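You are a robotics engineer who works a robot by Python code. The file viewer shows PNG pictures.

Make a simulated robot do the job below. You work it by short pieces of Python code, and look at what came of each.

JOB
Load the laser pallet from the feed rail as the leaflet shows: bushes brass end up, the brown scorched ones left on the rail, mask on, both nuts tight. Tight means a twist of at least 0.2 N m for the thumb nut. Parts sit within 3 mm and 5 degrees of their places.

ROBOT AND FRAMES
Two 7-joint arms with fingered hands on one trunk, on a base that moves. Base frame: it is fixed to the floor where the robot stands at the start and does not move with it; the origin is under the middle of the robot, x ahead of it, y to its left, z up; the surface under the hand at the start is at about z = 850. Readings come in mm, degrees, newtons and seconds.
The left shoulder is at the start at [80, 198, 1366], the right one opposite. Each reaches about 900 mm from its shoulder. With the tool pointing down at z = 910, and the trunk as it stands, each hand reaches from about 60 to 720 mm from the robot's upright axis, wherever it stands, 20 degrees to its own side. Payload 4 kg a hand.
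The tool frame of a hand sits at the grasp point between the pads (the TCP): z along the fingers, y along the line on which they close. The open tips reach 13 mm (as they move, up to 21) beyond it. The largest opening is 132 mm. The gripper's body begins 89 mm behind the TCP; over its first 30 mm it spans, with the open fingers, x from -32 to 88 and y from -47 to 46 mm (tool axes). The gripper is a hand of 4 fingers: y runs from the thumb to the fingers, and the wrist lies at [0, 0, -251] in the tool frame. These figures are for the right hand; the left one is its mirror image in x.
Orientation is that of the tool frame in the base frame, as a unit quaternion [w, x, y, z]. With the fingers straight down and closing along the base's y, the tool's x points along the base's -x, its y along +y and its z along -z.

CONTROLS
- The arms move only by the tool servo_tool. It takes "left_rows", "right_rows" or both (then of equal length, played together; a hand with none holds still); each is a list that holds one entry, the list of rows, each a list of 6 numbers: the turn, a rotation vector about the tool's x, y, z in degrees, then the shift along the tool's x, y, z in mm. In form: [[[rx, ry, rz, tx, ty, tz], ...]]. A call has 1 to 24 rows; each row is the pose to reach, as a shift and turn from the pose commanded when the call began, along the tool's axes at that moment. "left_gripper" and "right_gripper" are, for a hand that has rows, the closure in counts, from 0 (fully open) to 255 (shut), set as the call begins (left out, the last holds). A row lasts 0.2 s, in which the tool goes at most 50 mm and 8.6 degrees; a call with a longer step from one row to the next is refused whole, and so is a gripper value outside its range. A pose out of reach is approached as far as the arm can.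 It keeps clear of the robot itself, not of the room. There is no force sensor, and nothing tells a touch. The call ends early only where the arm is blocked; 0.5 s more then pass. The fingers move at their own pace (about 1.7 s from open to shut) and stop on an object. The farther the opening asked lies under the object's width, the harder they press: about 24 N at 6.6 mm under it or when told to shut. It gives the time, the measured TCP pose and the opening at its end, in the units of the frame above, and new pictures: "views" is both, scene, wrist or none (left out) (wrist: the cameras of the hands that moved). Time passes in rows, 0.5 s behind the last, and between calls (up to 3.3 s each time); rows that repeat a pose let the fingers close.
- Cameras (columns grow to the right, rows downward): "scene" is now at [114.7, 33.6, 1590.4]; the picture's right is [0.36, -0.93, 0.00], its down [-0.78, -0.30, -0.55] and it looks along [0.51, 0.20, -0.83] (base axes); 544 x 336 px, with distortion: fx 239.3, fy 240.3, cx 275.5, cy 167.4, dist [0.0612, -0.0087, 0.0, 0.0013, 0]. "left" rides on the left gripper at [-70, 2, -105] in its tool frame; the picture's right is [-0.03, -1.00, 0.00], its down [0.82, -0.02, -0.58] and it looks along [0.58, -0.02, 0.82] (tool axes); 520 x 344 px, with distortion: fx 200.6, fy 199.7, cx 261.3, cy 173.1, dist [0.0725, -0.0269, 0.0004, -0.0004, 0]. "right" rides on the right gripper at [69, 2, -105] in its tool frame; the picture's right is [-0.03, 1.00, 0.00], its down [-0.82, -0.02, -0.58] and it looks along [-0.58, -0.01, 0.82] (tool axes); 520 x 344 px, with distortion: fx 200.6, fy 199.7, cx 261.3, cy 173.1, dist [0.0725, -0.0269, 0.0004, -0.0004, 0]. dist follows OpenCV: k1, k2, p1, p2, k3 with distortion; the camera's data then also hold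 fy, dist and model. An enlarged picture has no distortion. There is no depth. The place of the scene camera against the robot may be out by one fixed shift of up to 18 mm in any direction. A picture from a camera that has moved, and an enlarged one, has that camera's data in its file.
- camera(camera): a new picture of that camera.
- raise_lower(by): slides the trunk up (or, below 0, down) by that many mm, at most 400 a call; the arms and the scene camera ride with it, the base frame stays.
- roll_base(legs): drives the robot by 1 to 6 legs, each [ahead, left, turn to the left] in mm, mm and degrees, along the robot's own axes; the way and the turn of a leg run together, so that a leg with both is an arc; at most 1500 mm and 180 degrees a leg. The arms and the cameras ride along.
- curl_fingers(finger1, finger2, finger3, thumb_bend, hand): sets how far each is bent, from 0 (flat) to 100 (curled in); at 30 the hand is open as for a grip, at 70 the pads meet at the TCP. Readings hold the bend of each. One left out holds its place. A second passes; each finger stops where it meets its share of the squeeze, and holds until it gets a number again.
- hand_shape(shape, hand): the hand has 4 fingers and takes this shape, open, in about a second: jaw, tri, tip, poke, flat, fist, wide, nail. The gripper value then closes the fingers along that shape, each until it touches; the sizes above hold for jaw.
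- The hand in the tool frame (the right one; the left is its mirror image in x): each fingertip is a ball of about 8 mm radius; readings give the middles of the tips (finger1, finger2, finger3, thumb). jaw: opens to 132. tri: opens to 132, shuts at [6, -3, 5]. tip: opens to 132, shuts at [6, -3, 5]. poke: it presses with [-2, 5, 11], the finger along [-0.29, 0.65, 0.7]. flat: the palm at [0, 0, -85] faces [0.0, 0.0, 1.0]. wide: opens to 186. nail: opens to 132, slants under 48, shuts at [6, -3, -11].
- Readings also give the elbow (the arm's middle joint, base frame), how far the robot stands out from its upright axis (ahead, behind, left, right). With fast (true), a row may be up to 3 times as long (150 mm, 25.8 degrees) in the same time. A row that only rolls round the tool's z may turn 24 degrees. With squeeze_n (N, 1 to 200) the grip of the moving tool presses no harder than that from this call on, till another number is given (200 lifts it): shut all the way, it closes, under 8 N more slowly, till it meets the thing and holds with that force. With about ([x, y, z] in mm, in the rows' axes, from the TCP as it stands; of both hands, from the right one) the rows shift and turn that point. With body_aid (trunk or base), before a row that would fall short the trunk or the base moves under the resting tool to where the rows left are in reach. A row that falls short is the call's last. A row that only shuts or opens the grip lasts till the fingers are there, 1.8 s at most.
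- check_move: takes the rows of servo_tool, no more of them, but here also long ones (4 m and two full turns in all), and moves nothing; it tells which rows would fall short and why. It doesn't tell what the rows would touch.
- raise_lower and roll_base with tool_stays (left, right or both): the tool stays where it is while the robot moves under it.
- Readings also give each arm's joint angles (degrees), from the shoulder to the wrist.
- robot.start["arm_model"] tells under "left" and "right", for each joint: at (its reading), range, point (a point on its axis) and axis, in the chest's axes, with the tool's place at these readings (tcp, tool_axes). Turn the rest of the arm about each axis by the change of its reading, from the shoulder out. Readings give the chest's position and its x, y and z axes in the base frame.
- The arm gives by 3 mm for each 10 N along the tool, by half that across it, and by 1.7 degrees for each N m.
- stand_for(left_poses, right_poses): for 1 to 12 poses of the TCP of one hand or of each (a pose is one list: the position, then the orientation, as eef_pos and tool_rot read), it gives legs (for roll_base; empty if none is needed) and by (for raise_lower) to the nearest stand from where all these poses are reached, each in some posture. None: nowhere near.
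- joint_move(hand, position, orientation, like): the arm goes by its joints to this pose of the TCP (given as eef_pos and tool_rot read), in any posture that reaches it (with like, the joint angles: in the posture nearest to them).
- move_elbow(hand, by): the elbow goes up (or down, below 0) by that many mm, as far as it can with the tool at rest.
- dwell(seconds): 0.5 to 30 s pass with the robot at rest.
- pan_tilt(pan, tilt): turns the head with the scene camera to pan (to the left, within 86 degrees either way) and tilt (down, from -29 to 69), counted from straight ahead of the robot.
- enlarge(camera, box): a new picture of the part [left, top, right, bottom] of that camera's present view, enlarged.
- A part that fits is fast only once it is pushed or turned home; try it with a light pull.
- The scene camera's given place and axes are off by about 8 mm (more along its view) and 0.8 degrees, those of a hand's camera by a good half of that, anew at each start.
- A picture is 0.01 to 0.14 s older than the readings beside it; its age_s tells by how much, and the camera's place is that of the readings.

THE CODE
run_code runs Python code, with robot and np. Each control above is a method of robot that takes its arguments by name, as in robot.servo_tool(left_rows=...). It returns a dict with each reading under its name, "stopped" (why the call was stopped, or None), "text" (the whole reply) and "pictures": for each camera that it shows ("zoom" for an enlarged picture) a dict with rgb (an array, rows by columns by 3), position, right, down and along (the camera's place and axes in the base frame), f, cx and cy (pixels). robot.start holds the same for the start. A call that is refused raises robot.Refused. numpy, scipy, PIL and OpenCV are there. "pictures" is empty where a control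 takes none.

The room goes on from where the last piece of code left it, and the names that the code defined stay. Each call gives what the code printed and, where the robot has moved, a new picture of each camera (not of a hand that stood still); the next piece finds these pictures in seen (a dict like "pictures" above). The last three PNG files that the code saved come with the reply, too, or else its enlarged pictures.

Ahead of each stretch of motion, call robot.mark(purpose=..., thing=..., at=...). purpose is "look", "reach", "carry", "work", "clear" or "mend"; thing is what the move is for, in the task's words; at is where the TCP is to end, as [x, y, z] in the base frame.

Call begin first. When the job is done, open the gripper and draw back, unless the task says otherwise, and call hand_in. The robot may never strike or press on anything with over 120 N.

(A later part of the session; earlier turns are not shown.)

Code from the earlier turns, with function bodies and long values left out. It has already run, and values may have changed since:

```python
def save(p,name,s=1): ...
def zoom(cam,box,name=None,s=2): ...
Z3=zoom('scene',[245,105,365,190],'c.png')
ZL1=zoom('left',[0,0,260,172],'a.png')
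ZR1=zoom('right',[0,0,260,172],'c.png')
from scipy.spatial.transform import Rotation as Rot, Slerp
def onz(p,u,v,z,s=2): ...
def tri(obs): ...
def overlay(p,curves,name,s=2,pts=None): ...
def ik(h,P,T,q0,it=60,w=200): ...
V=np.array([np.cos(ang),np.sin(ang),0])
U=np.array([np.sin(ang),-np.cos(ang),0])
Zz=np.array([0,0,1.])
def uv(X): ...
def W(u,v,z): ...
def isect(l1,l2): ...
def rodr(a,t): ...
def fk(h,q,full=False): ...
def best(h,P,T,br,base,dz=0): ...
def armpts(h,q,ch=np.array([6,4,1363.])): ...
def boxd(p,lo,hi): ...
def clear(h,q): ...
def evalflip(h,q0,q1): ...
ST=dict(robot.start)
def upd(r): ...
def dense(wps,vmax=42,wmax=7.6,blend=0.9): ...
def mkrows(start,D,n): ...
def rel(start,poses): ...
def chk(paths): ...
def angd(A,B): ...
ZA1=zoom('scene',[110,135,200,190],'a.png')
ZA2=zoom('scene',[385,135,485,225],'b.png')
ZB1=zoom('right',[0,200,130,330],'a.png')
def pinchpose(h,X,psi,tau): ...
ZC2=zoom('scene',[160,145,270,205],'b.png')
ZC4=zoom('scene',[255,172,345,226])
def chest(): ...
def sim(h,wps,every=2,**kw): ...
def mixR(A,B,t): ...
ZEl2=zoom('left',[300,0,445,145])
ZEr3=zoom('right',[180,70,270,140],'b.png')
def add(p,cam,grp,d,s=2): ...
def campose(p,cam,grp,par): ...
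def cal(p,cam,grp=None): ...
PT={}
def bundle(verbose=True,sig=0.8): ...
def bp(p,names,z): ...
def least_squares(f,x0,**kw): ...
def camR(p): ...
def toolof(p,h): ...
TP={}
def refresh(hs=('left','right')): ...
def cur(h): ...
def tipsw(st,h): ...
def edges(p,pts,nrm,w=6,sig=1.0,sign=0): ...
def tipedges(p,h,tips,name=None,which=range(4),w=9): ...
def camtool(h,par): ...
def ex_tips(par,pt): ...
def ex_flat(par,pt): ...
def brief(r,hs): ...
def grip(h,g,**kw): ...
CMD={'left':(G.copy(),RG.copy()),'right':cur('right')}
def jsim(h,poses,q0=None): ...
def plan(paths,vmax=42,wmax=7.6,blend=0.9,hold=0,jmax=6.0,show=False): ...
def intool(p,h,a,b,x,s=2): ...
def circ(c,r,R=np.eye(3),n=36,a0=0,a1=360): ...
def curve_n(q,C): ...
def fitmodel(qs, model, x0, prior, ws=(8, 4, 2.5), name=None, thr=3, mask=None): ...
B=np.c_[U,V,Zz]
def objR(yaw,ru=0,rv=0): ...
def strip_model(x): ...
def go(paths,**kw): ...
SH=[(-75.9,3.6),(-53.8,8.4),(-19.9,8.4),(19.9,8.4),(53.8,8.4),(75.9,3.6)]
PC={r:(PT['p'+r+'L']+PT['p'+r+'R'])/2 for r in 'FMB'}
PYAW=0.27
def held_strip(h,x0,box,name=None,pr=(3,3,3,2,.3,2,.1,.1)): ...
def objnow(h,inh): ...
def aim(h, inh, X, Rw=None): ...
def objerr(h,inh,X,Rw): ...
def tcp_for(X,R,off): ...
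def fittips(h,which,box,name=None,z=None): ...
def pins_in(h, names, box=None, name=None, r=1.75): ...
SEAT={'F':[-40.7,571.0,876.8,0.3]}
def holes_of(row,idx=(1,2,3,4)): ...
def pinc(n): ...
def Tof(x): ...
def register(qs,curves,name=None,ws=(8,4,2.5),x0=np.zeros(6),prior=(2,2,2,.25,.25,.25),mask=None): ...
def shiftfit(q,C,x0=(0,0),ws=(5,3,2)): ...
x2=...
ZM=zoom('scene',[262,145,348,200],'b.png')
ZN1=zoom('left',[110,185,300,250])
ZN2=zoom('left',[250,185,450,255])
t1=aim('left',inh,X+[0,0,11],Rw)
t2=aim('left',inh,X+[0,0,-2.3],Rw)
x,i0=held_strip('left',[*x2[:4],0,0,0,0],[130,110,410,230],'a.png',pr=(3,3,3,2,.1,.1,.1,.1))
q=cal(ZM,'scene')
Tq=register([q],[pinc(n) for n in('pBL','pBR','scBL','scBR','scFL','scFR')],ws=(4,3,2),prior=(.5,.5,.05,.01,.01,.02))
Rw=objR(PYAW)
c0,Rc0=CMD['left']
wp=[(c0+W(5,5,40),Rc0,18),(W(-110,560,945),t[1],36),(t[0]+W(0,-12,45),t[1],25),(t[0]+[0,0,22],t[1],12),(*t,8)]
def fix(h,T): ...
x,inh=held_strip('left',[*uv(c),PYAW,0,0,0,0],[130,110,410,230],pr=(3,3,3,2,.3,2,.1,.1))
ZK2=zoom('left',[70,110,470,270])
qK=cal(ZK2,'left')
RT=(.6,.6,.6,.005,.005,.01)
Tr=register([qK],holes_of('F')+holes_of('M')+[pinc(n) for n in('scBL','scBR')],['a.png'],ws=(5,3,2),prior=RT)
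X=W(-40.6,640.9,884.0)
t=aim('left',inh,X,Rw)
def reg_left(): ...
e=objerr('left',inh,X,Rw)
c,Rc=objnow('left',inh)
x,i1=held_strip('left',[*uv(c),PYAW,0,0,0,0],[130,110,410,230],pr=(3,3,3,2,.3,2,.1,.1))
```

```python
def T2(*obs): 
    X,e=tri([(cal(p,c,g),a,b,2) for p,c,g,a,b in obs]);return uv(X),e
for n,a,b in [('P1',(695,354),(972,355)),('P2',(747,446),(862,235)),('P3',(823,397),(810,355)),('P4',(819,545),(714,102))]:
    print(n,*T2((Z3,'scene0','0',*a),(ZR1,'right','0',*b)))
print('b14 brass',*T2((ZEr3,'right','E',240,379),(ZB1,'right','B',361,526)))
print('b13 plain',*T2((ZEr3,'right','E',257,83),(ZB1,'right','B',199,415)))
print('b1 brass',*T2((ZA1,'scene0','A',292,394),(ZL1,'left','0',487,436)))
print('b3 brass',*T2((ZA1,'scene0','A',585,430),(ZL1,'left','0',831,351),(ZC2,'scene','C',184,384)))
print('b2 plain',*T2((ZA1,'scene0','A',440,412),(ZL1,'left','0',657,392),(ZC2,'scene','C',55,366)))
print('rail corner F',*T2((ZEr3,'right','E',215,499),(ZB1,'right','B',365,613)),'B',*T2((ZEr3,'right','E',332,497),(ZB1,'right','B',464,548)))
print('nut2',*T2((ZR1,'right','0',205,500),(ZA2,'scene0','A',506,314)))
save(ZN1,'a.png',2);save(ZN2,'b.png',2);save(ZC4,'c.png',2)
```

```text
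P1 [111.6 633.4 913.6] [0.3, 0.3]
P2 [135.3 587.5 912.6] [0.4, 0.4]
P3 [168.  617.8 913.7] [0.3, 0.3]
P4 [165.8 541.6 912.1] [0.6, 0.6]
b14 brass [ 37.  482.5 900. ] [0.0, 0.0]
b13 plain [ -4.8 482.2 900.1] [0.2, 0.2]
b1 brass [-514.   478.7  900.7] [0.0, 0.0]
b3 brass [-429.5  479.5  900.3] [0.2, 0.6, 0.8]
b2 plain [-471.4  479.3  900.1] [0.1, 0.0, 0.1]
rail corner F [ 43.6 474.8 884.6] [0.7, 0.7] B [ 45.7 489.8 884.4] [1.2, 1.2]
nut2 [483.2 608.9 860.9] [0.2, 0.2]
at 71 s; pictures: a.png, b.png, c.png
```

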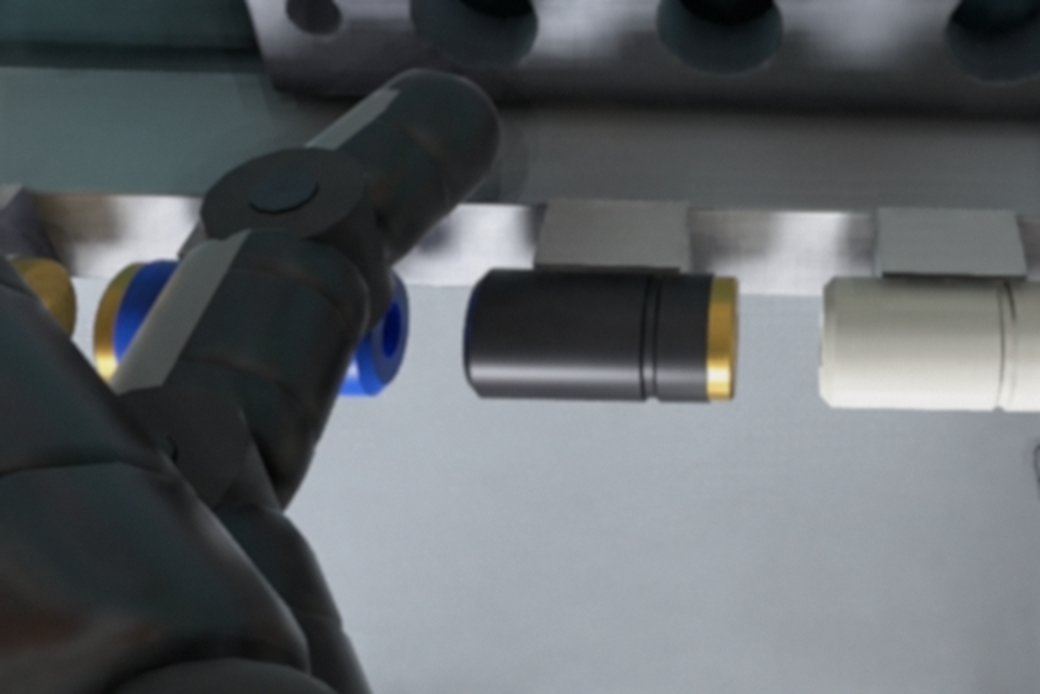

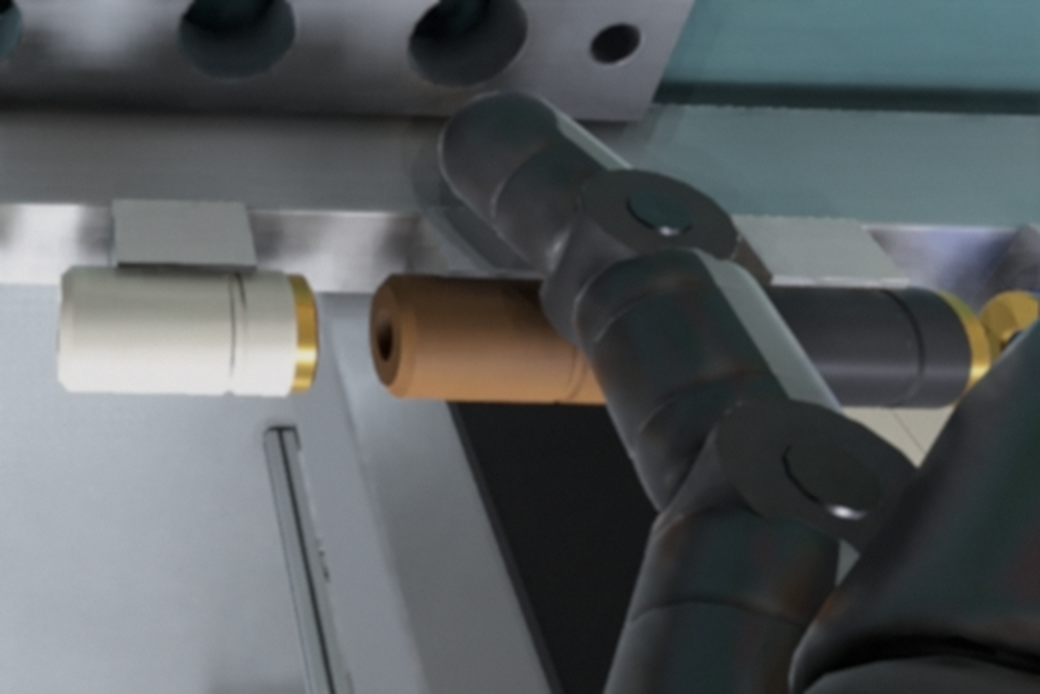

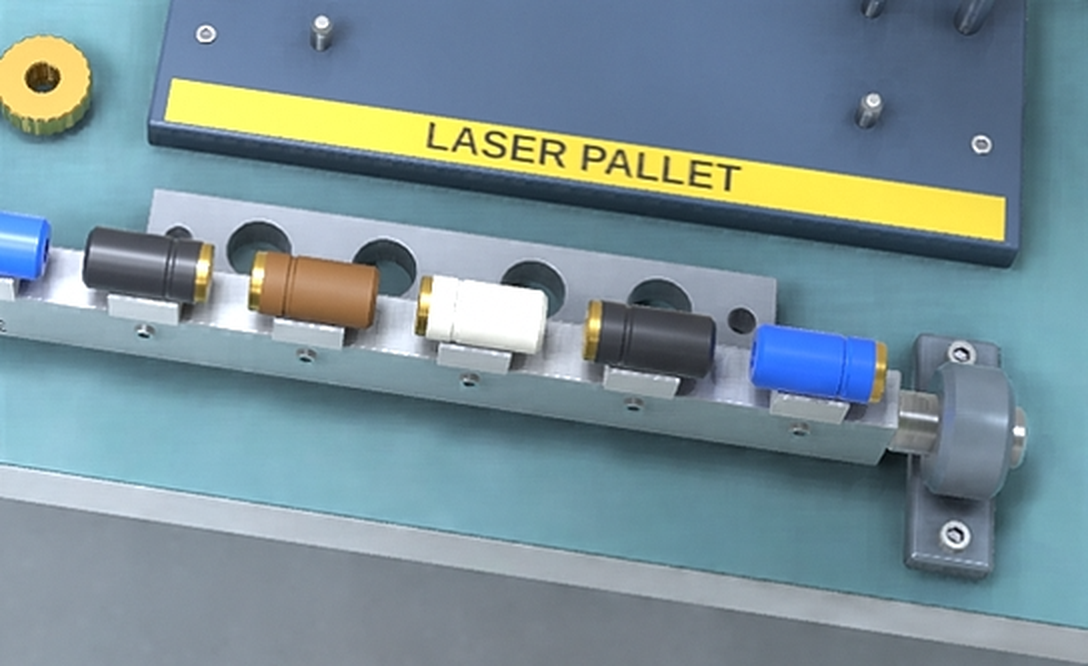

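```python
BL,BR_=32.0,8.0
def frame(a):
    a=a/np.linalg.norm(a);e1=np.cross(a,[0.1,0.2,1.0] if abs(a[2])<.8 else [1.,0,0]);e1/=np.linalg.norm(e1);return e1,np.cross(a,e1),a
def arc(c,a,r,o,side,n=16,span=150):
    # side=+1: half of the circle facing the camera, -1: the far half, 0: all
    d=o-c;e1=d-a*(d@a);e1/=np.linalg.norm(e1);e2=np.cross(a,e1)
    t=np.radians(np.linspace(-span/2,span/2,n)+(180 if side<0 else 0)) if side else np.linspace(0,2*np.pi,2*n,endpoint=False)
    return c+r*(np.outer(np.cos(t),e1)+np.outer(np.sin(t),e2))
def sil(c,a,r,o,s0,s1,n=14):
    d=o-c;d=d-a*(d@a);D=np.linalg.norm(d);e1=d/D;e2=np.cross(a,e1);cs=r/D;sn=np.sqrt(1-cs*cs)
    return [c+r*(cs*e1+sg*sn*e2)+np.outer(np.linspace(s0,s1,n),a) for sg in(1,-1)]
def bush_curves(c,a,o,L=None,r=None,s1=None):
    # c: centre, a: unit axis towards the brass end, o: camera
    L=L or BL;r=r or BR_;C=sil(c,a,r,o,-L/2+2,L/2-4 if s1 is None else s1)
    top=c+a*L/2;bot=c-a*L/2
    C.append(arc(top,a,r-.9,o,-1 if (o-top)@a>0 else 1))
    C.append(arc(c+a*(L/2-3),a,r-.2,o,1,span=110))
    C.append(arc(bot,a,r-1.1,o,-1 if (o-bot)@a<0 else 1,span=110))
    return C
RDIR=W(np.cos(np.radians(.38)),np.sin(np.radians(.38)),0)
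SIDE={1:1,2:-1,3:1,4:1,5:1,6:1,7:-1,8:-1,9:-1,10:1,11:-1,12:-1,13:-1,14:1}
BU={i:W(-530,478.65,900.2)+RDIR*42.4*(i-1) for i in range(1,15)}
qa=cal(ZN1,'left');qb=cal(ZEl2,'left','E');qc=cal(ZEr3,'right','E');qd=cal(ZB1,'right','B')
for i,qs,nm in [(3,[qa],['a.png']),(3,[qb],None),(14,[qc],['b.png']),(14,[qd],None)]:
    o=qs[0]['position']
    x=fitmodel(qs,lambda x:bush_curves(W(*x[:3]),RDIR*SIDE[i],o,x[3],x[4]),[*uv(BU[i]),32,8],[2,2,.05,2,1],ws=(8,4,2),name=nm)
    with np.printoptions(precision=2): print(i,x,fitmodel.q)
q=cal(ZC2,'scene','C');q4=cal(ZC4,'scene','C')
for i in range(3,15):
    qq=q if i<10 else q4
    x=fitmodel([qq],lambda x:bush_curves(W(*x[:3]),RDIR*SIDE[i],qq['position']),uv(BU[i]),[2,2,.01],ws=(4,2))
    print(i,x-uv(BU[i]),fitmodel.q,end=';')
def cradle(i,l=12,t=3,hl=9):
    v0=BU[i]+[0,0,-11.3];C=[]
    for sg in(1,-1):
        d=(sg*V+Zz)/2**.5;n=(sg*V-Zz)/2**.5
        for e in(-hl,hl): C.append(np.array([v0,v0+d*l,v0+d*l+n*t,v0+n*t,v0])+RDIR*e)
        C.append(np.array([v0+d*l+n*t-RDIR*hl,v0+d*l+n*t+RDIR*hl]))
    return C
overlay(cal(ZA1,'scene0','A'),cradle(1)+cradle(3),'c.png')
```

```text
3 [-445.44  481.29  900.2    30.98    7.99] (0.22, 70)
3 [-445.36  479.82  900.2    31.49    8.06] (0.15, 61)
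14 [ 21.71 482.36 900.2   31.78   7.95] (0.22, 65)
14 [ 21.99 482.05 900.2   31.69   7.99] (0.15, 75)
3 [ 0.3 -0.3 -0. ] (0.47, 70);4 [ 0.3 -0.  -0. ] (0.17, 68);5 [ 0.6 -0.3 -0. ] (0.27, 72);6 [ 0.5 -0.6 -0. ] (0.21, 64);7 [ 0.5 -0.4 -0. ] (0.23, 74);8 [ 0.4 -0.  -0. ] (0.18, 58);9 [ 0.6 -0.6 -0. ] (0.22, 69);10 [ 0.6 -0.6 -0. ] (0.25, 63);11 [ 0.7 -0.3 -0. ] (0.26, 72);12 [ 0.6 -0.1 -0. ] (0.13, 64);13 [ 0.7 -0.7 -0. ] (0.23, 64);14 [ 0.7 -0.3 -0. ] (0.31, 70);
at 71 s; pictures: a.png, b.png, c.png
```

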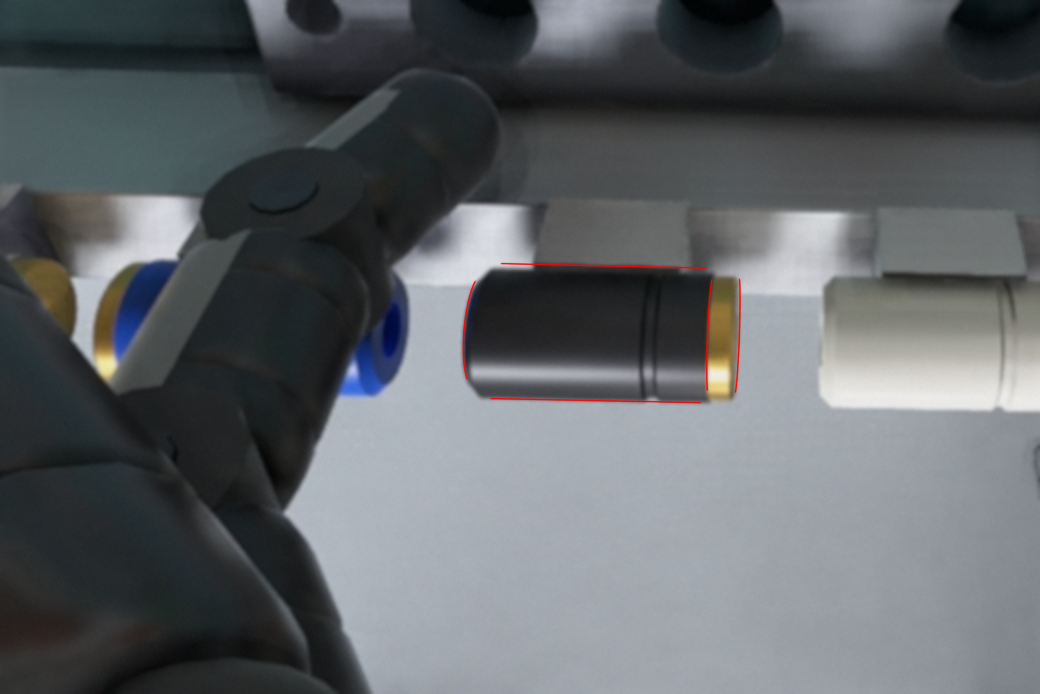

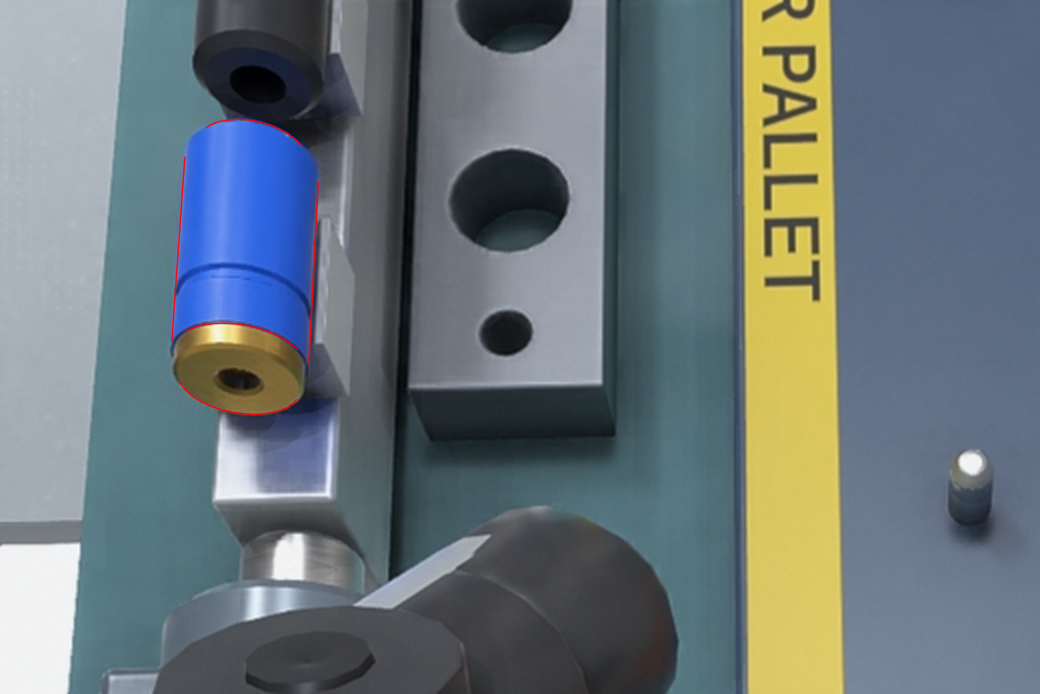

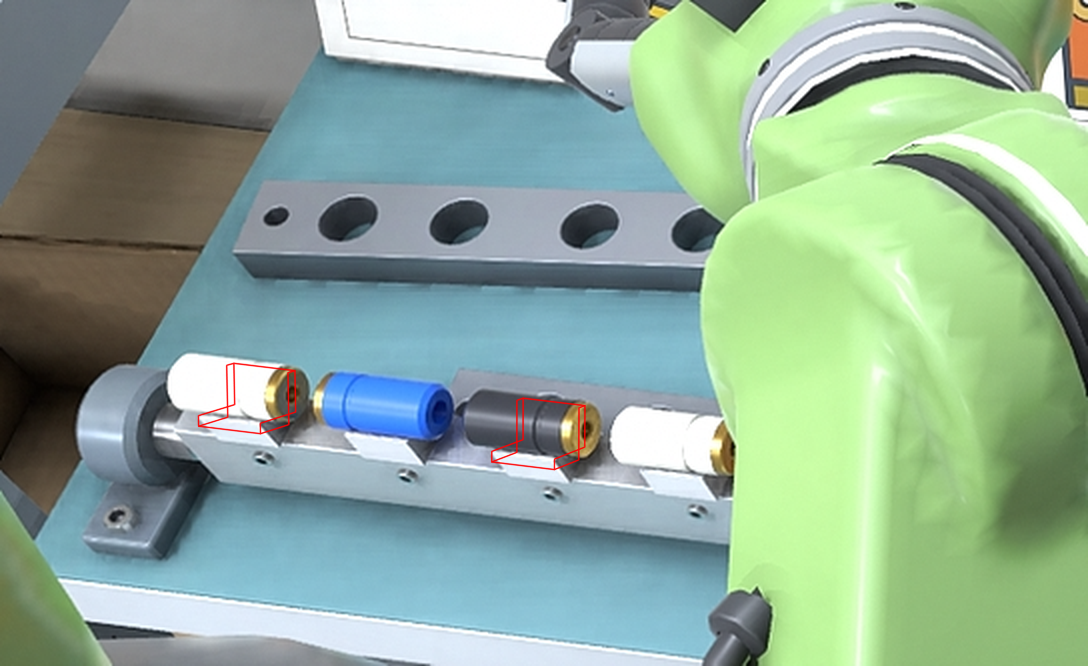

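```python
BL=31.8
BU={i:W(-529.7,478.7,900.2)+RDIR*42.43*(i-1) for i in range(1,15)}
SEAT['B']=[-40.6,640.8,876.8,0.3]
def hole(row,i):
    x=SEAT[row];return W(*x[:3])+objR(x[3])[:,0]*SH[i][0]
FB=np.array([0,4,30,43,54,58,61,63,70.])
FJ=np.array([[100.6,-14.5,89.4,-37,67,-62],[100,-10.4,85.5,-32,64,-59],[74,5.3,68.3,-19.4,55.6,-51.4],[53.3,5.5,58.6,-17,55,-51],[35.3,5.2,46.8,-14.6,51,-48.5],[28,5,42,-14.5,48.6,-47.5],[23.1,5,37.8,-13.5,46,-46.5],[19.6,5,35.6,-13.2,44.2,-45.8],[8,5,27.5,-9,39,-43]])
def handcaps(h,bends):
    s=1 if h=='right' else -1;caps=[]
    for (x,sy),b in zip([(18*s,1),(-18*s,1),(-18*s,-1),(18*s,-1)],bends):
        j=[np.interp(b,FB,FJ[:,k]) for k in range(6)]
        t,d,p,m=[np.array([x,sy*y,z]) for y,z in [(j[0],j[1]),(j[2],j[3]),(j[4],j[5]),(28,-97)]]
        caps+=[(t,d,8.1,'distal'),(d,d,11,'DIP'),(d,p,9.7,'middle'),(p,p,12.5,'PIP'),(p,m,11.5,'prox')]
    caps.append((np.array([0,0,-170.]),np.array([0,0,-260.]),45,'wrist'))
    boxes=[((-32,-47,-165),(32,47,-89),'palm'),((min(s*30,s*88),-16,-135),(max(s*30,s*88),22,-89),'camera')]
    return caps,boxes
def segd(X,a,b):
    d=b-a;t=np.clip((X-a)@d/max(d@d,1e-9),0,1);return np.linalg.norm(X-a-t[:,None]*d,axis=1)
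def cylpts(c,a,r,L,n=16,m=6):
    e1,e2,a=frame(np.array(a,float));t=np.linspace(0,2*np.pi,n,endpoint=False);ring=np.outer(np.cos(t),e1)+np.outer(np.sin(t),e2)
    return np.vstack([c+r*ring+a*s for s in np.linspace(-L/2,L/2,m)]+[c+a*L/2+r*.5*ring,c-a*L/2+r*.5*ring])
def boxpts(lo,hi,st=4):
    ax=[np.linspace(l,h_,max(int((h_-l)/st),1)+1) for l,h_ in zip(lo,hi)];G_=np.stack(np.meshgrid(*ax,indexing='ij'),-1).reshape(-1,3)
    k=np.any((G_==np.array(hi))|(G_==np.array(lo)),axis=1);return G_[k]@B.T
OB={}
for n in('stL','stR'): OB[n]=cylpts(PT[n]-[0,0,25],Zz,4,50,10,14)
for i in BU: OB['b%d'%i]=cylpts(BU[i],RDIR,8,32)
OB['rail']=np.vstack([boxpts((u,BU[1]@V+(u+530)*.00663-9.5,880),(u+50,BU[1]@V+(u+530)*.00663+9.5,896),5) for u in np.arange(-555,0,50)])
OB['pillowR']=np.vstack([cylpts(W(66,482.7,869),U,17,16),boxpts((56,453,850),(76,512,861))]);OB['pillowL']=np.vstack([cylpts(W(-574,478.4,869),U,17,16),boxpts((-584,449,850),(-564,508,861))])
OB['strips']=boxpts((-126,557,875),(45,655,876.8),5);OB['pallet']=boxpts((-158,536,861),(77,660,863),6)
for n,(u_,v_) in dict(P1=(111.6,633.4),P2=(135.3,587.5),P3=(168,617.8),P4=(165.8,541.6)).items(): OB[n]=cylpts(W(u_,v_,882),Zz,13.5,64,10,8)
OB['spA']=cylpts(PT['spA']-[0,0,16],Zz,9,32);OB['spB']=cylpts(PT['spB']-[0,0,16],Zz,9,32);OB['nut1']=cylpts(PT['nut1']-[0,0,6],Zz,14,12)
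OB['post']=boxpts((-640,436,850),(-600,477,1400),12)
OB['leaflet']=np.array([W(u_,630+0.72*(z-850),z) for u_ in np.linspace(-570,-172,40) for z in np.linspace(850,1100,26)])
OB['handle']=boxpts((-30,727,852),(-18,782,882));OB['sample']=boxpts((85,655,850),(250,812,975),12);OB['jig']=boxpts((205,470,850),(370,630,972),15)
def clearance(h,P,R,bends,skip=(),extra={},top=3):
    caps,boxes=handcaps(h,bends);res=[]
    for n,X in {**OB,**extra}.items():
        if n in skip: continue
        Y=(X-P)@R;k=np.linalg.norm(Y-[0,0,-110],axis=1)<230
        if not k.any(): continue
        Y=Y[k];d=[(segd(Y,a,b).min()-r,nm) for a,b,r,nm in caps]+[(boxd(Y,lo,hi).min(),nm) for lo,hi,nm in boxes]
        d,nm=min(d);res.append((round(float(d),1),n,nm))
    lowest=min(min((P+R@a)[2],(P+R@b)[2])-r for a,b,r,nm in caps);res.append((round(lowest-849.3,1),'table',''))
    return sorted(res)[:top]
GD=6.5
def bends_of(pinch,idle): return [pinch,idle,idle,pinch]
def seated(row,i): return cylpts(hole(row,i)+[0,0,-13.8+16],Zz,8,32)
for h,i in [('left',9),('left',7),('left',12),('left',13),('right',14),('right',10),('right',6),('right',4),('right',1)]:
    P,R=pinchpose(h,BU[i]+RDIR*SIDE[i]*(16-GD),90*SIDE[i]+.38,-50)
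    print(h,i,clearance(h,P,R,bends_of(61,58),skip=('b%d'%i,)))
def scan(h,row,i,have,psis,idle=58,dz=2):
    ex={r+str(k):seated(r,k) for r,k in have};X=hole(row,i)+[0,0,-13.8+32-GD+dz];out=[]
    for psi in psis:
        P,R=pinchpose(h,X,psi,40);out.append((psi,clearance(h,P,R,bends_of(63,idle),extra=ex,top=1)[0]))
    print(h,row,i,out)
Bf=[('B',k) for k in range(1,5)];Mf=[('M',k) for k in range(1,5)]
LP=[-105,-120,-135,-150,-165];RPs=[105,120,135,150,165]
scan('left','B',1,[],LP);scan('left','B',2,Bf[:1],LP);scan('left','B',3,Bf[:2],LP);scan('right','B',4,Bf[:3],RPs)
scan('right','M',4,Bf,RPs);scan('right','M',3,Bf+Mf[3:],RPs);scan('right','M',2,Bf+Mf[2:],RPs);scan('left','M',1,Bf+Mf[1:],LP);scan('right','M',1,Bf,RPs);scan('left','M',4,Bf+Mf[:3],LP)
scan('left','F',1,Bf+Mf,LP);scan('left','F',2,Bf+Mf+[('F',1)],LP);scan('right','F',4,Bf+Mf+[('F',2)],RPs);scan('right','F',3,Bf+Mf+[('F',2),('F',4)],RPs)
```

```text
left 9 [(6.1, 'rail', 'distal'), (14.4, 'b6', 'palm'), (14.6, 'b8', 'distal')]
left 7 [(6.0, 'rail', 'distal'), (7.9, 'spB', 'middle'), (14.4, 'b4', 'palm')]
left 12 [(6.1, 'rail', 'distal'), (14.4, 'b9', 'palm'), (14.5, 'pallet', 'DIP')]
left 13 [(6.0, 'rail', 'distal'), (14.3, 'pallet', 'DIP'), (14.4, 'b10', 'palm')]
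right 14 [(-6.3, 'jig', 'wrist'), (3.7, 'pillowR', 'distal'), (6.0, 'rail', 'distal')]
right 10 [(6.1, 'rail', 'distal'), (14.4, 'b13', 'palm'), (14.6, 'b11', 'distal')]
right 6 [(6.0, 'rail', 'distal'), (14.4, 'b9', 'palm'), (14.6, 'b7', 'distal')]
right 4 [(6.2, 'rail', 'distal'), (8.6, 'spB', 'middle'), (14.4, 'b7', 'palm')]
right 1 [(5.9, 'rail', 'distal'), (14.4, 'b4', 'palm'), (14.6, 'b2', 'distal')]
left B 1 [(-105, (5.9, 'strips', 'distal')), (-120, (5.7, 'strips', 'distal')), (-135, (5.6, 'strips', 'distal')), (-150, (5.7, 'strips', 'distal')), (-165, (3.4, 'stL', 'middle'))]
left B 2 [(-105, (5.8, 'strips', 'distal')), (-120, (5.6, 'strips', 'distal')), (-135, (5.7, 'strips', 'distal')), (-150, (3.6, 'B1', 'distal')), (-165, (-1.3, 'B1', 'distal'))]
left B 3 [(-105, (5.8, 'strips', 'distal')), (-120, (5.6, 'strips', 'distal')), (-135, (5.7, 'strips', 'distal')), (-150, (5.7, 'strips', 'distal')), (-165, (3.3, 'B2', 'distal'))]
right B 4 [(105, (5.8, 'strips', 'distal')), (120, (5.7, 'strips', 'distal')), (135, (2.3, 'B3', 'DIP')), (150, (-4.0, 'B3', 'distal')), (165, (-6.5, 'B3', 'distal'))]
right M 4 [(105, (-0.4, 'B4', 'distal')), (120, (-1.0, 'B3', 'DIP')), (135, (-1.7, 'stR', 'distal')), (150, (0.4, 'stR', 'distal')), (165, (5.4, 'stR', 'distal'))]
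right M 3 [(105, (-0.3, 'B3', 'distal')), (120, (0.9, 'B2', 'DIP')), (135, (3.6, 'B2', 'DIP')), (150, (3.7, 'M4', 'distal')), (165, (-0.9, 'M4', 'distal'))]
right M 2 [(105, (-0.2, 'B2', 'distal')), (120, (-0.9, 'B1', 'DIP')), (135, (2.8, 'B1', 'DIP')), (150, (5.8, 'strips', 'distal')), (165, (3.6, 'M3', 'distal'))]
left M 1 [(-105, (-0.2, 'B1', 'distal')), (-120, (-0.7, 'B2', 'DIP')), (-135, (-2.4, 'stL', 'distal')), (-150, (-4.1, 'M2', 'distal')), (-165, (-7.3, 'M2', 'distal'))]
right M 1 [(105, (-0.2, 'B1', 'distal')), (120, (4.9, 'B1', 'distal')), (135, (0.3, 'stL', 'middle')), (150, (-7.4, 'stL', 'middle')), (165, (-3.4, 'stL', 'DIP'))]
left M 4 [(-105, (-0.4, 'B4', 'distal')), (-120, (4.4, 'B4', 'distal')), (-135, (0.2, 'stR', 'middle')), (-150, (-7.1, 'stR', 'middle')), (-165, (-2.7, 'stR', 'DIP'))]
left F 1 [(-105, (-0.3, 'M1', 'distal')), (-120, (-0.8, 'M2', 'DIP')), (-135, (3.0, 'M2', 'DIP')), (-150, (5.7, 'strips', 'distal')), (-165, (5.7, 'strips', 'distal'))]
left F 2 [(-105, (-0.2, 'M2', 'distal')), (-120, (1.2, 'M3', 'DIP')), (-135, (3.7, 'M3', 'DIP')), (-150, (3.6, 'F1', 'distal')), (-165, (-1.3, 'F1', 'distal'))]
right F 4 [(105, (-0.5, 'M4', 'distal')), (120, (-0.9, 'M3', 'DIP')), (135, (2.7, 'M3', 'DIP')), (150, (5.6, 'strips', 'distal')), (165, (5.7, 'strips', 'distal'))]
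right F 3 [(105, (-0.6, 'M3', 'distal')), (120, (1.1, 'M2', 'DIP')), (135, (3.0, 'F2', 'DIP')), (150, (-1.5, 'F2', 'DIP')), (165, (-3.9, 'F2', 'distal'))]
at 71 s; pictures: none, as the robot has not moved
```

```python
robot.mark(purpose='clear',thing='nest strip',at=(cur('left')[0]+[0,0,60]).tolist())
r=upd(robot.curl_fingers(finger2=43,finger3=43,hand='left'));refresh()
c0,Rc0=CMD['left']
r=go({'left':[(c0+[0,0,15],Rc0,6),(c0+W(0,-5,55),Rc0,18),(c0+W(-10,-45,75),Rc0,25)]})
ZO=zoom('right',[200,0,345,160]);q=cal(ZO,'right');ZOl=zoom('left',[60,20,460,200],'b.png');ql=cal(ZOl,'left')
with np.printoptions(precision=2):
  for qq in (q,ql):
    for row in 'FMB': print(row,fitmodel([qq],strip_model,[*SEAT[row],0,0,0,0],[2,2,2,1,.01,.01,.1,.1],ws=(5,3,2))[:4],fitmodel.q)
ZJg=zoom('scene',[365,170,450,240],'a.png')
print(ST['trunk travel left (down, up)'],ST['right_joint angles'])
```

```text
t=74.6 stopped=None
 left uv=[-49.5 612.7 951.8] gap=186.3 q=[-28, 4, 79, 15, 41, -121, 160]
   err left [-0.82  1.07 -0.73] [0.26 0.09 0.41] rows 9
F [-41.75 572.19 876.18   0.22] (0.11, 208)
M [-41.86 607.2  876.19   0.29] (0.1, 162)
B [-41.99 642.   876.24   0.34] (0.11, 200)
F [-39.71 570.37 875.34   0.13] (0.11, 201)
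M [-39.8  605.28 875.26   0.31] (0.13, 216)
B [-39.89 640.15 875.37   0.25] (0.14, 204)
[-766.0, 74.0] [29.3, -14.4, 87.7, 19.0, 108.4, -149.5, 43.2]
at 75 s; pictures: scene, left, b.png, a.png
```

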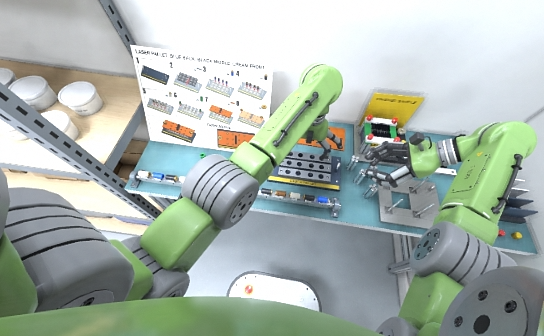

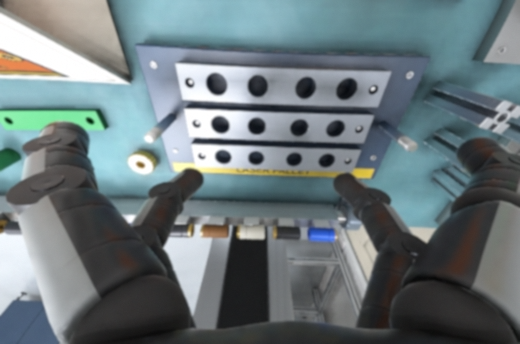

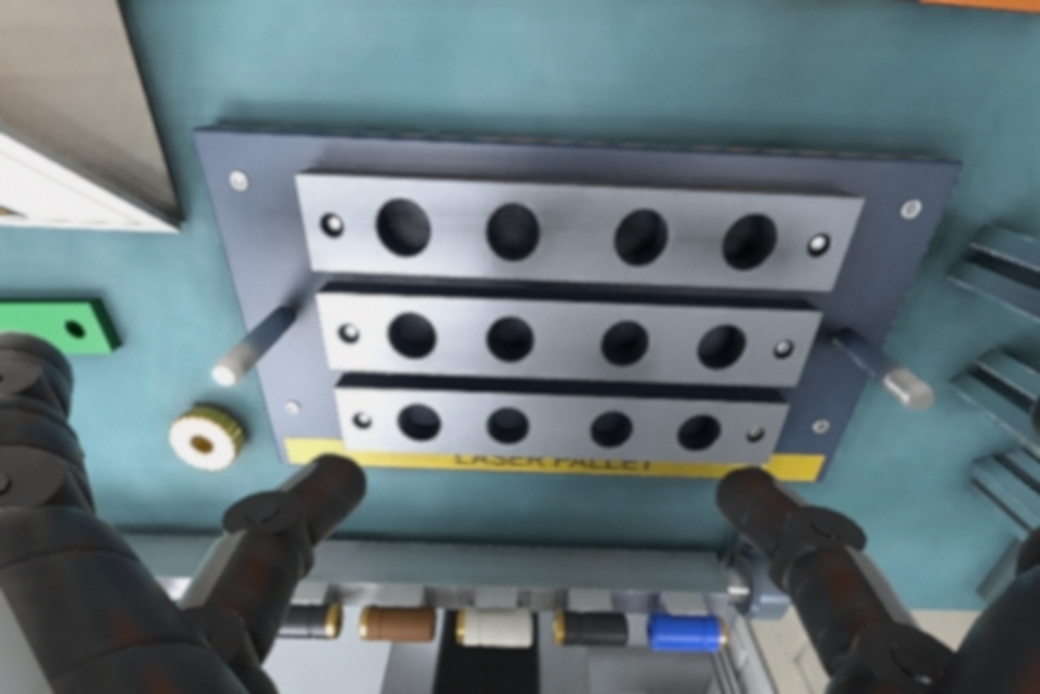

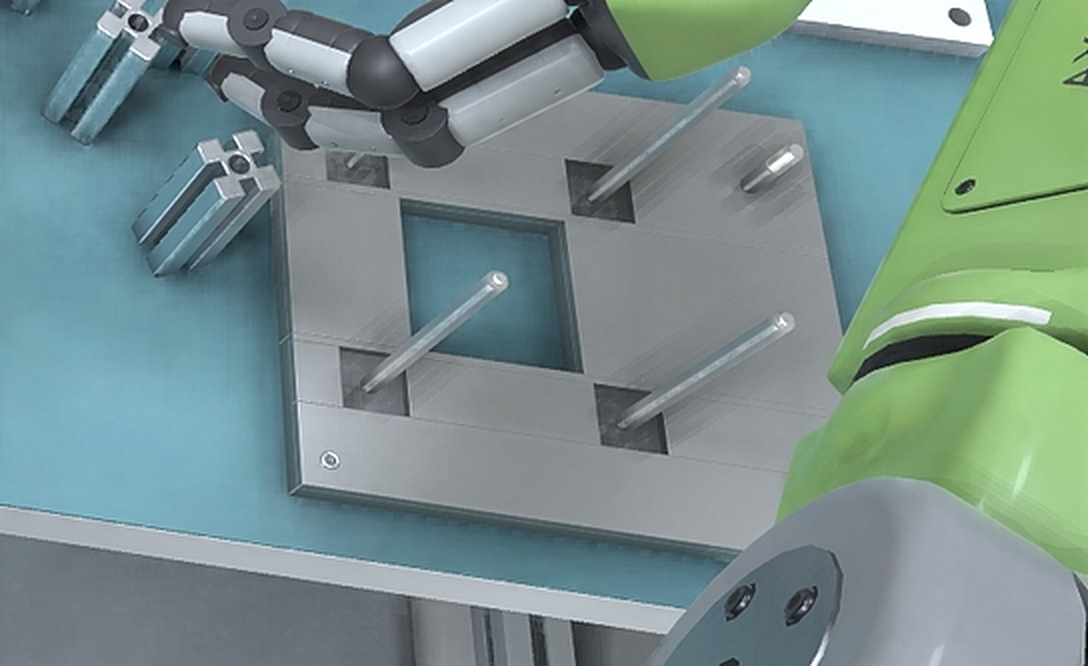

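```python
SEAT={'F':[-40.5,570.9,876.6,.2],'M':[-40.6,605.85,876.6,.3],'B':[-40.7,640.7,876.6,.3]}
q=cal(ZJg,'scene')
print(T2((ZJg,'scene',None,783,321),(ZR1,'right','0',131,83)),T2((ZJg,'scene',None,741,75),(ZR1,'right','0',352,376)))
OB.pop('jig');OB['jigplate']=boxpts((203,462,850),(365,635,860),10)
for k,(a,b) in enumerate([(497,280),(783,321),(741,75)]):
    p_=onz(q,a,b,943);print(uv(p_));OB['jig%d'%k]=cylpts(p_-[0,0,45],Zz,3,90,6,12)
p_=onz(cal(ZR1,'right','0'),566,301,943);print(uv(p_));OB['jig3']=cylpts(p_-[0,0,45],Zz,3,90,6,12)
def pickpose(h,i,dz=0,tau=-50): return pinchpose(h,BU[i]+RDIR*SIDE[i]*(16-GD)+[0,0,dz],90*SIDE[i]+.38,tau)
print(clearance('right',*pickpose('right',14),bends_of(63,55),skip=('b14',),top=4))
def pathclear(h,wp,bends,skip=(),extra={},**kw):
    pl=plan({h:wp},show=True,**kw)[h]
    return min((clearance(h,P,R,bends,skip,extra,1)[0],k) for k,(P,R) in enumerate(pl))
CMD['right']=cur('right')
wl=[pickpose('left',7,85)]
wr=[pickpose('right',14,65),(*pickpose('right',14,45),14),(*pickpose('right',14,20),8)]
print(pathclear('left',wl,bends_of(63,58)),pathclear('right',wr,bends_of(63,55)))
r=chk({'left':wl});r=chk({'right':wr})
```

```text
(array([304.1, 498.8, 947.7]), [0.4, 0.4]) (array([303.8, 578.6, 946.9]), [0.2, 0.2])
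[226.5 500.4 943. ]
[306.5 500.9 943. ]
[305.9 580.8 943. ]
[225.7 577.9 943. ]
[(2.7, 'rail', 'distal'), (4.1, 'pillowR', 'distal'), (12.6, 'pallet', 'DIP'), (np.float64(15.1), 'table', '')]
left rows 21 ik err 0.4 qend [  36  -36   95   34  120 -164   52] min [ -28  -51   79   15   41 -164   50] max [  36    4   95   62  120 -112  159]
right rows 12 ik err 0.2 qend [  22  -43   85   44   95 -132   30] min [  22  -48   85   19   95 -150   30] max [  29  -14   95   44  108 -132   43]
((36.0, 'stL', 'distal'), 5) ((12.0, 'b14', 'distal'), 11)
every row is in reach
left fingertips at the last pose, as now bent (base frame): [[489.0, 434.0, 997.0], [440.0, 432.0, 959.0], [339.0, 406.0, 959.0], [294.0, 385.0, 1000.0]]
every row is in reach
right fingertips at the last pose, as now bent (base frame): [[496.0, 94.0, 919.0], [502.0, 71.0, 892.0], [458.0, 60.0, 892.0], [452.0, 82.0, 919.0]]
at 75 s; pictures: scene
```

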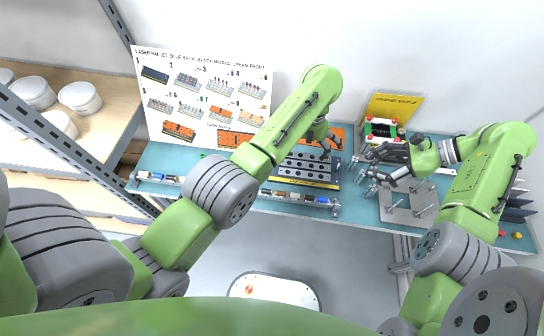

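```python
bu=uv(np.array([75.5,102.5,0]));base=(bu[0]-4,bu[1]-3,14.4)
def placepose(h,row,i,psi,dz=0,tau=40): return pinchpose(h,hole(row,i)+[0,0,-13.8+32-GD+dz],psi,tau)
for dz in (-10,50):
    print('trunk',dz)
    for h,n,(P,R) in [('left','p7+50',pickpose('left',7,50)),('left','p9+50',pickpose('left',9,50)),('left','p13+50',pickpose('left',13,50)),('left','B1',placepose('left','B',1,-135)),('left','B3',placepose('left','B',3,-120)),('left','F1+60',placepose('left','F',1,-160,60)),
      ('right','p14+50',pickpose('right',14,50)),('right','p1',pickpose('right',1)),('right','B4',placepose('right','B',4,115)),('right','M2',placepose('right','M',2,135)),('right','F4+60',placepose('right','F',4,160,60))]:
        print('  ',h,n,best(h,P,R,-1,base,dz))
```

```text
trunk -10
   left p7+50 [35, -33, 82, 42, 114, -159, 47]
   left p9+50 [22, -38, 72, 63, 107, -144, 48]
   left p13+50 [-9, -32, 52, 84, 86, -112, 53]
   left B1 [-40, 7, 34, 58, -2, -115, 28]
   left B3 [-46, 35, 15, 40, 4, -124, 55]
   left F1+60 [-44, -15, 39, 92, 4, -117, 3]
   right p14+50 [23, -38, 73, 61, 107, -146, 48]
   right p1 [-54, 26, 18, 42, 52, -57, 54]
   right B4 [-30, 1, 48, 46, 1, -121, 42]
   right M2 [-41, -3, 38, 67, 0, -119, 30]
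   right F4+60 [-31, -25, 39, 104, 5, -109, -12]
trunk 50
   left p7+50 [35, -24, 61, 51, 107, -151, 38]
   left p9+50 [22, -31, 58, 63, 99, -136, 36]
   left p13+50 [-9, -27, 40, 82, 82, -105, 43]
   left B1 [-40, 10, 26, 53, -7, -104, 29]
   left B3 [-46, 45, 3, 28, -4, -107, 55]
   left F1+60 [-44, -14, 32, 89, -2, -106, 3]
   right p14+50 [23, -30, 59, 62, 100, -138, 37]
   right p1 [-54, 37, 5, 31, 58, -44, 37]
   right B4 [-30, 9, 28, 52, -2, -114, 42]
   right M2 [-41, 0, 30, 62, -5, -108, 30]
   right F4+60 [-31, -24, 32, 100, -1, -97, -12]
at 75 s; pictures: none, as the robot has not moved
```

```python
robot.mark(purpose='reach',thing='blue bush',at=pickpose('right',14)[0].tolist())
r=upd(robot.raise_lower(by=55,tool_stays='both'));refresh();brief(r,['left','right']);print(ST['trunk travel left (down, up)'])
def curl(h,pinch=None,idle=None,show=True):
    kw={}
    if pinch is not None: kw.update(finger1=pinch,thumb_bend=pinch)
    if idle is not None: kw.update(finger2=idle,finger3=idle)
    r=upd(robot.curl_fingers(hand=h,**kw));refresh([h])
    if show: print('curl',h,r['stopped'],ST[h+'_bend'],ST[h+'_fingertips'])
curl('right',63,55);curl('left',63,58)
for h in('left','right'): CMD[h]=cur(h)
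wl=[pickpose('left',7,60)]
print(pathclear('left',wl,bends_of(63,58)),pathclear('right',wr,bends_of(63,55)))
```

```text
t=76.4 stopped=None
 left uv=[-51.8 611.8 953.7] gap=186.3 q=[-28, 3, 78, 15, 40, -120, 159]
 right uv=[135.9 562.8 988.1] gap=30.2 q=[29, -14, 88, 18, 106, -148, 41]
[-769.0, 71.0]
curl right None [63.0, 55.0, 55.0, 63.0] [[18.3, 18.9, 4.3], [-17.5, 31.2, 4.6], [-18.4, -31.9, 5.1], [18.0, -19.1, 5.3]]
curl left None [38.0, 57.0, 57.0, 63.0] [[-17.7, 59.8, 8.6], [18.0, 31.1, 5.1], [17.7, -30.2, 5.3], [-18.8, -39.9, 11.6]]
left rows 20 ik err 0.2 qend [  36  -34   89   33  110 -155   41] min [ -28  -50   78   15   40 -155   41] max [  36    3   92   62  110 -109  159]
right rows 12 ik err 0.2 qend [  22  -43   86   41   93 -130   28] min [  22  -47   86   18   93 -147   28] max [  29  -14   95   42  106 -130   41]
((22.1, 'b7', 'distal'), 15) ((12.0, 'b14', 'distal'), 11)
at 79 s; pictures: scene, right, left
```

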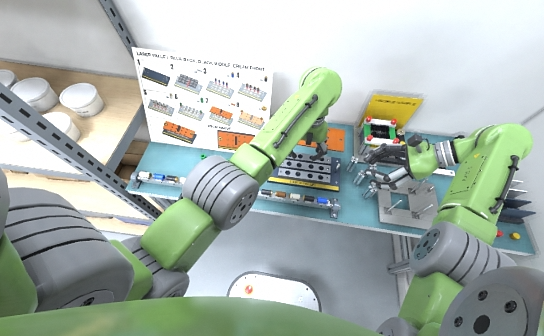

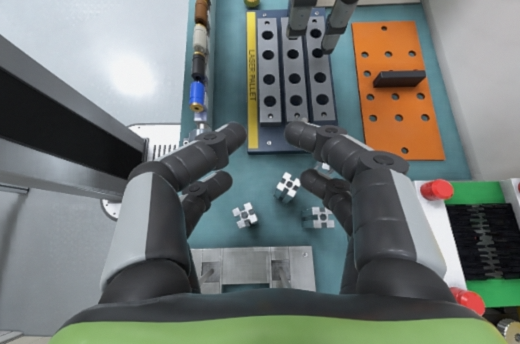

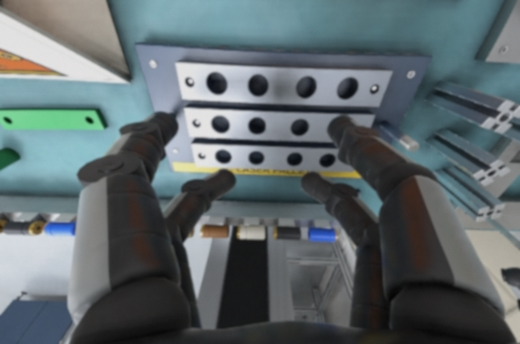

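```python
print(r['text'][-900:]);print(ST['trunk travel left (down, up)'],ST['chest position'])
```

```text
tips: [[-17.5, 99.9, -10.4], [17.9, 51.5, 4.6], [17.6, -52.4, 5.0], [-18.9, -100.6, -14.5]]
left_joint angles: [-27.9, 3.3, 78.5, 15.4, 40.3, -119.8, 159.0]
left_elbow: [280.0, 269.3, 1203.2]
right_eef_pos: [578.0, 5.4, 989.7]
right_tool_rot: [-0.333, 0.555, 0.716, 0.261]
right_finger_gap: 30.2
right_shape: tip
right_bend: [61.0, 61.0, 61.0, 61.0]
right_fingertips: [[17.8, 23.5, 4.9], [-18.7, 23.0, 5.0], [-18.0, -23.2, 5.6], [18.0, -22.8, 5.1]]
right_joint angles: [29.3, -14.3, 87.5, 17.8, 106.4, -147.5, 40.6]
right_elbow: [327.4, -103.4, 1182.4]
right hand out of reach, approached as far as the arm can: row 1
trunk travel left (down, up): [-769.0, 71.0]
robot x, y, heading: [75.4, 102.2, 14.7]
stands out: [609.0, 275.0, 288.0, 467.0]
chest position: [78.1, 102.2, 1358.5]
chest axes: [[0.9687, 0.2482, -0.0022], [-0.2482, 0.9687, 0.001], [0.0024, -0.0005, 1.0]]
head pan, tilt: [7.9, 60.1]
[-769.0, 71.0] [78.1, 102.2, 1358.5]
at 79 s; pictures: none, as the robot has not moved
```

```python
def simseq(h,q0,seq,dz=0):
    c,A=chest();c=c+[0,0,dz];q=np.array(q0,float);P,T=fk(h,q);last=(A@P+c,A@T)
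    for nm,wp in seq:
        D=dense([last]+wp);qs=[];em=0
        for P,T in mkrows(None,D,max(int(D[2]*2),4)):
            q,e=ik(h,A.T@(P-c),A.T@T,q,20);qs.append(q);em=max(em,e)
        last=wp[-1][:2];qs=np.array(qs);print('  ',h,nm,q.round().astype(int),'minj2',qs[:,1].min().round(),'maxj3',qs[:,2].max().round(),'minj6',qs[:,5].min().round(),'err',round(em,1))
    return q
def lower_elbow(h,q,dphi):
    q=np.array(q,float);P,T=fk(h,q)
    for k in range(10):
        q[2]-=dphi/10;q[3]+=dphi/10;q,e=ik(h,P,T,q)
    return q
seqR=[('p14',[pickpose('right',14,60),pickpose('right',14)]),('B4',[pickpose('right',14,55),placepose('right','B',4,115,50),placepose('right','B',4,115)])]
seqL=[('p7',[pickpose('left',7,55),pickpose('left',7)]),('B1',[pickpose('left',7,55),placepose('left','B',1,-135,50),placepose('left','B',1,-135)]),('p9',[placepose('left','B',1,-135,50),pickpose('left',9,55),pickpose('left',9)])]
for dz,dp in [(55,0),(0,45),(55,35)]:
    print(dz,dp)
    for h,sq in (('right',seqR),('left',seqL)):
        q=lower_elbow(h,ST[h+'_joint angles'],dp);print('  start',q.round(),fk(h,q,True)[2][3][2]-fk(h,ST[h+'_joint angles'],True)[2][3][2]);simseq(h,q,sq,dz)
```

```text
55 0
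  start [  29.  -14.   88.   18.  106. -147.   41.] 0.0
   right p14 [  22  -32   69   39   86 -120   16] minj2 -39.0 maxj3 88.0 minj6 -147.0 err 0.1
   right B4 [ -31    5   48   30   -6 -107   44] minj2 -40.0 maxj3 81.0 minj6 -126.0 err 0.1
  start [ -28.    3.   78.   15.   40. -120.  159.] 0.0
   left p7 [  36  -19   60   36   92 -136   18] minj2 -47.0 maxj3 90.0 minj6 -143.0 err 0.1
   left B1 [ -39    5   39   43   -9 -101   29] minj2 -32.0 maxj3 74.0 minj6 -143.0 err 0.1
   left p9 [  23  -29   60   48   90 -125   20] minj2 -36.0 maxj3 71.0 minj6 -131.0 err 0.1
0 45
  start [  29.  -12.   70.   41.  124. -164.   62.] -44.58834648046303
   right p14 [  22  -27   50   71  103 -140   42] minj2 -32.0 maxj3 71.0 minj6 -164.0 err 0.1
   right B4 [ -31   12   23   65    5 -127   44] minj2 -32.0 maxj3 62.0 minj6 -149.0 err 0.1
  start [ -28.    8.   52.   49.   53. -140.  172.] -63.06175393006464
   left p7 [  36  -21   57   54  113 -158   44] minj2 -30.0 maxj3 73.0 minj6 -164.0 err 0.2
   left B1 [ -39   12   20   70   -1 -117   27] minj2 -30.0 maxj3 75.0 minj6 -164.0 err 0.1
   left p9 [  23  -26   47   72  105 -143   44] minj2 -31.0 maxj3 59.0 minj6 -151.0 err 0.1
55 35
  start [  29.  -13.   74.   37.  120. -160.   57.] -36.78984891398352
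   right p14 [  22  -23   45   63   93 -129   28] minj2 -29.0 maxj3 74.0 minj6 -160.0 err 0.1
   right B4 [ -31   11   26   52   -2 -114   43] minj2 -29.0 maxj3 56.0 minj6 -137.0 err 0.1
  start [ -28.    7.   57.   43.   51. -136.  169.] -52.77095391564973
   left p7 [  36   -9   31   64  105 -150   35] minj2 -28.0 maxj3 59.0 minj6 -160.0 err 0.2
   left B1 [ -39   17    8   69   -5 -107   28] minj2 -18.0 maxj3 47.0 minj6 -161.0 err 0.1
   left p9 [  23  -14   24   79   99 -136   35] minj2 -19.0 maxj3 34.0 minj6 -146.0 err 0.1
at 79 s; pictures: none, as the robot has not moved
```

```python
r=upd(robot.raise_lower(by=55));print(ST['trunk travel left (down, up)'])
r=upd(robot.move_elbow(hand='right',by=-33));r=upd(robot.move_elbow(hand='left',by=-48));refresh();brief(r,['left','right'])
for h in('left','right'): CMD[h]=cur(h)
cl,cr=pathclear('left',wl,bends_of(63,58)),pathclear('right',wr,bends_of(63,55));print(cl,cr)
print(ST['left_bend'],ST['left_fingertips'])
```

```text
[-824.0, 16.0]
t=82.1 stopped=None
 left uv=[ -51.1  611.9 1007.9] gap=24.3 q=[-28, 3, 79, 15, 40, -120, 159]
 right uv=[ 134.5  562.3 1044.8] gap=23.8 q=[29, -15, 88, 18, 106, -147, 40]
left rows 20 ik err 0.2 qend [  36  -28   77   35  101 -146   29] min [ -28  -48   77   15   40 -146   29] max [  36    3   90   60  101 -105  159]
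right rows 11 ik err 0.2 qend [  22  -36   74   40   88 -123   19] min [  22  -41   74   18   88 -147   19] max [  29  -15   88   42  106 -123   40]
((26.8, 'b6', 'distal'), 18) ((12.0, 'b14', 'distal'), 10)
[63.0, 57.0, 57.0, 63.0] [[-18.0, 18.9, 5.0], [18.0, 31.1, 5.1], [17.7, -30.2, 5.3], [-18.9, -20.7, 5.0]]
at 82 s; pictures: scene, right, left
```

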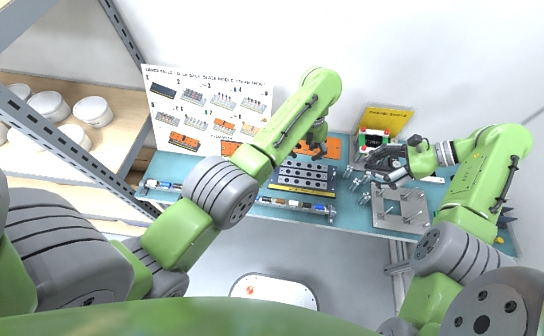

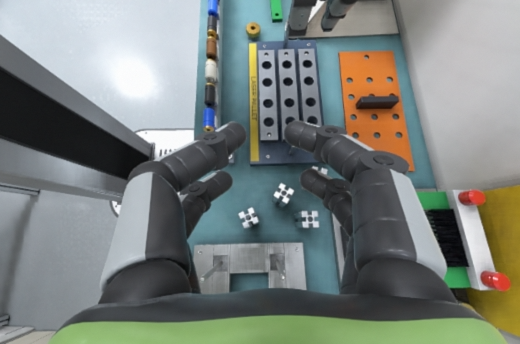

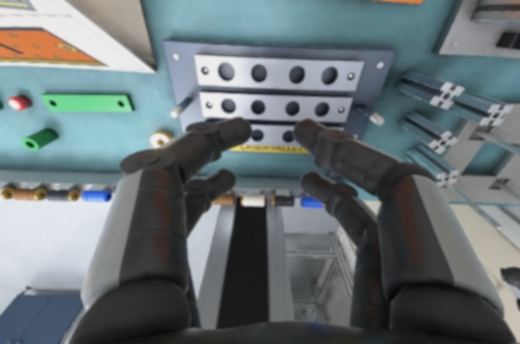

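```python
print(r['text'][-700:]);print([k for k in r if k not in robot.start])
```

```text
2, -119.7, 158.9]
left_elbow: [278.6, 269.9, 1258.6]
right_eef_pos: [578.4, 6.5, 1044.3]
right_tool_rot: [-0.333, 0.555, 0.716, 0.261]
right_finger_gap: 23.8
right_shape: fingers
right_bend: [63.0, 55.0, 55.0, 63.0]
right_fingertips: [[18.3, 18.9, 4.3], [-17.5, 31.2, 4.6], [-18.4, -31.9, 5.1], [18.0, -19.1, 5.3]]
right_joint angles: [29.2, -14.6, 87.8, 17.8, 106.2, -147.3, 40.5]
right_elbow: [325.0, -99.7, 1237.1]
trunk travel left (down, up): [-823.0, 17.0]
robot x, y, heading: [75.4, 102.2, 14.7]
stands out: [609.0, 275.0, 288.0, 466.0]
chest position: [77.4, 102.2, 1413.0]
chest axes: [[0.9687, 0.2482, -0.0022], [-0.2482, 0.9687, 0.001], [0.0024, -0.0005, 1.0]]
head pan, tilt: [7.9, 60.1]
[]
at 82 s; pictures: none, as the robot has not moved
```

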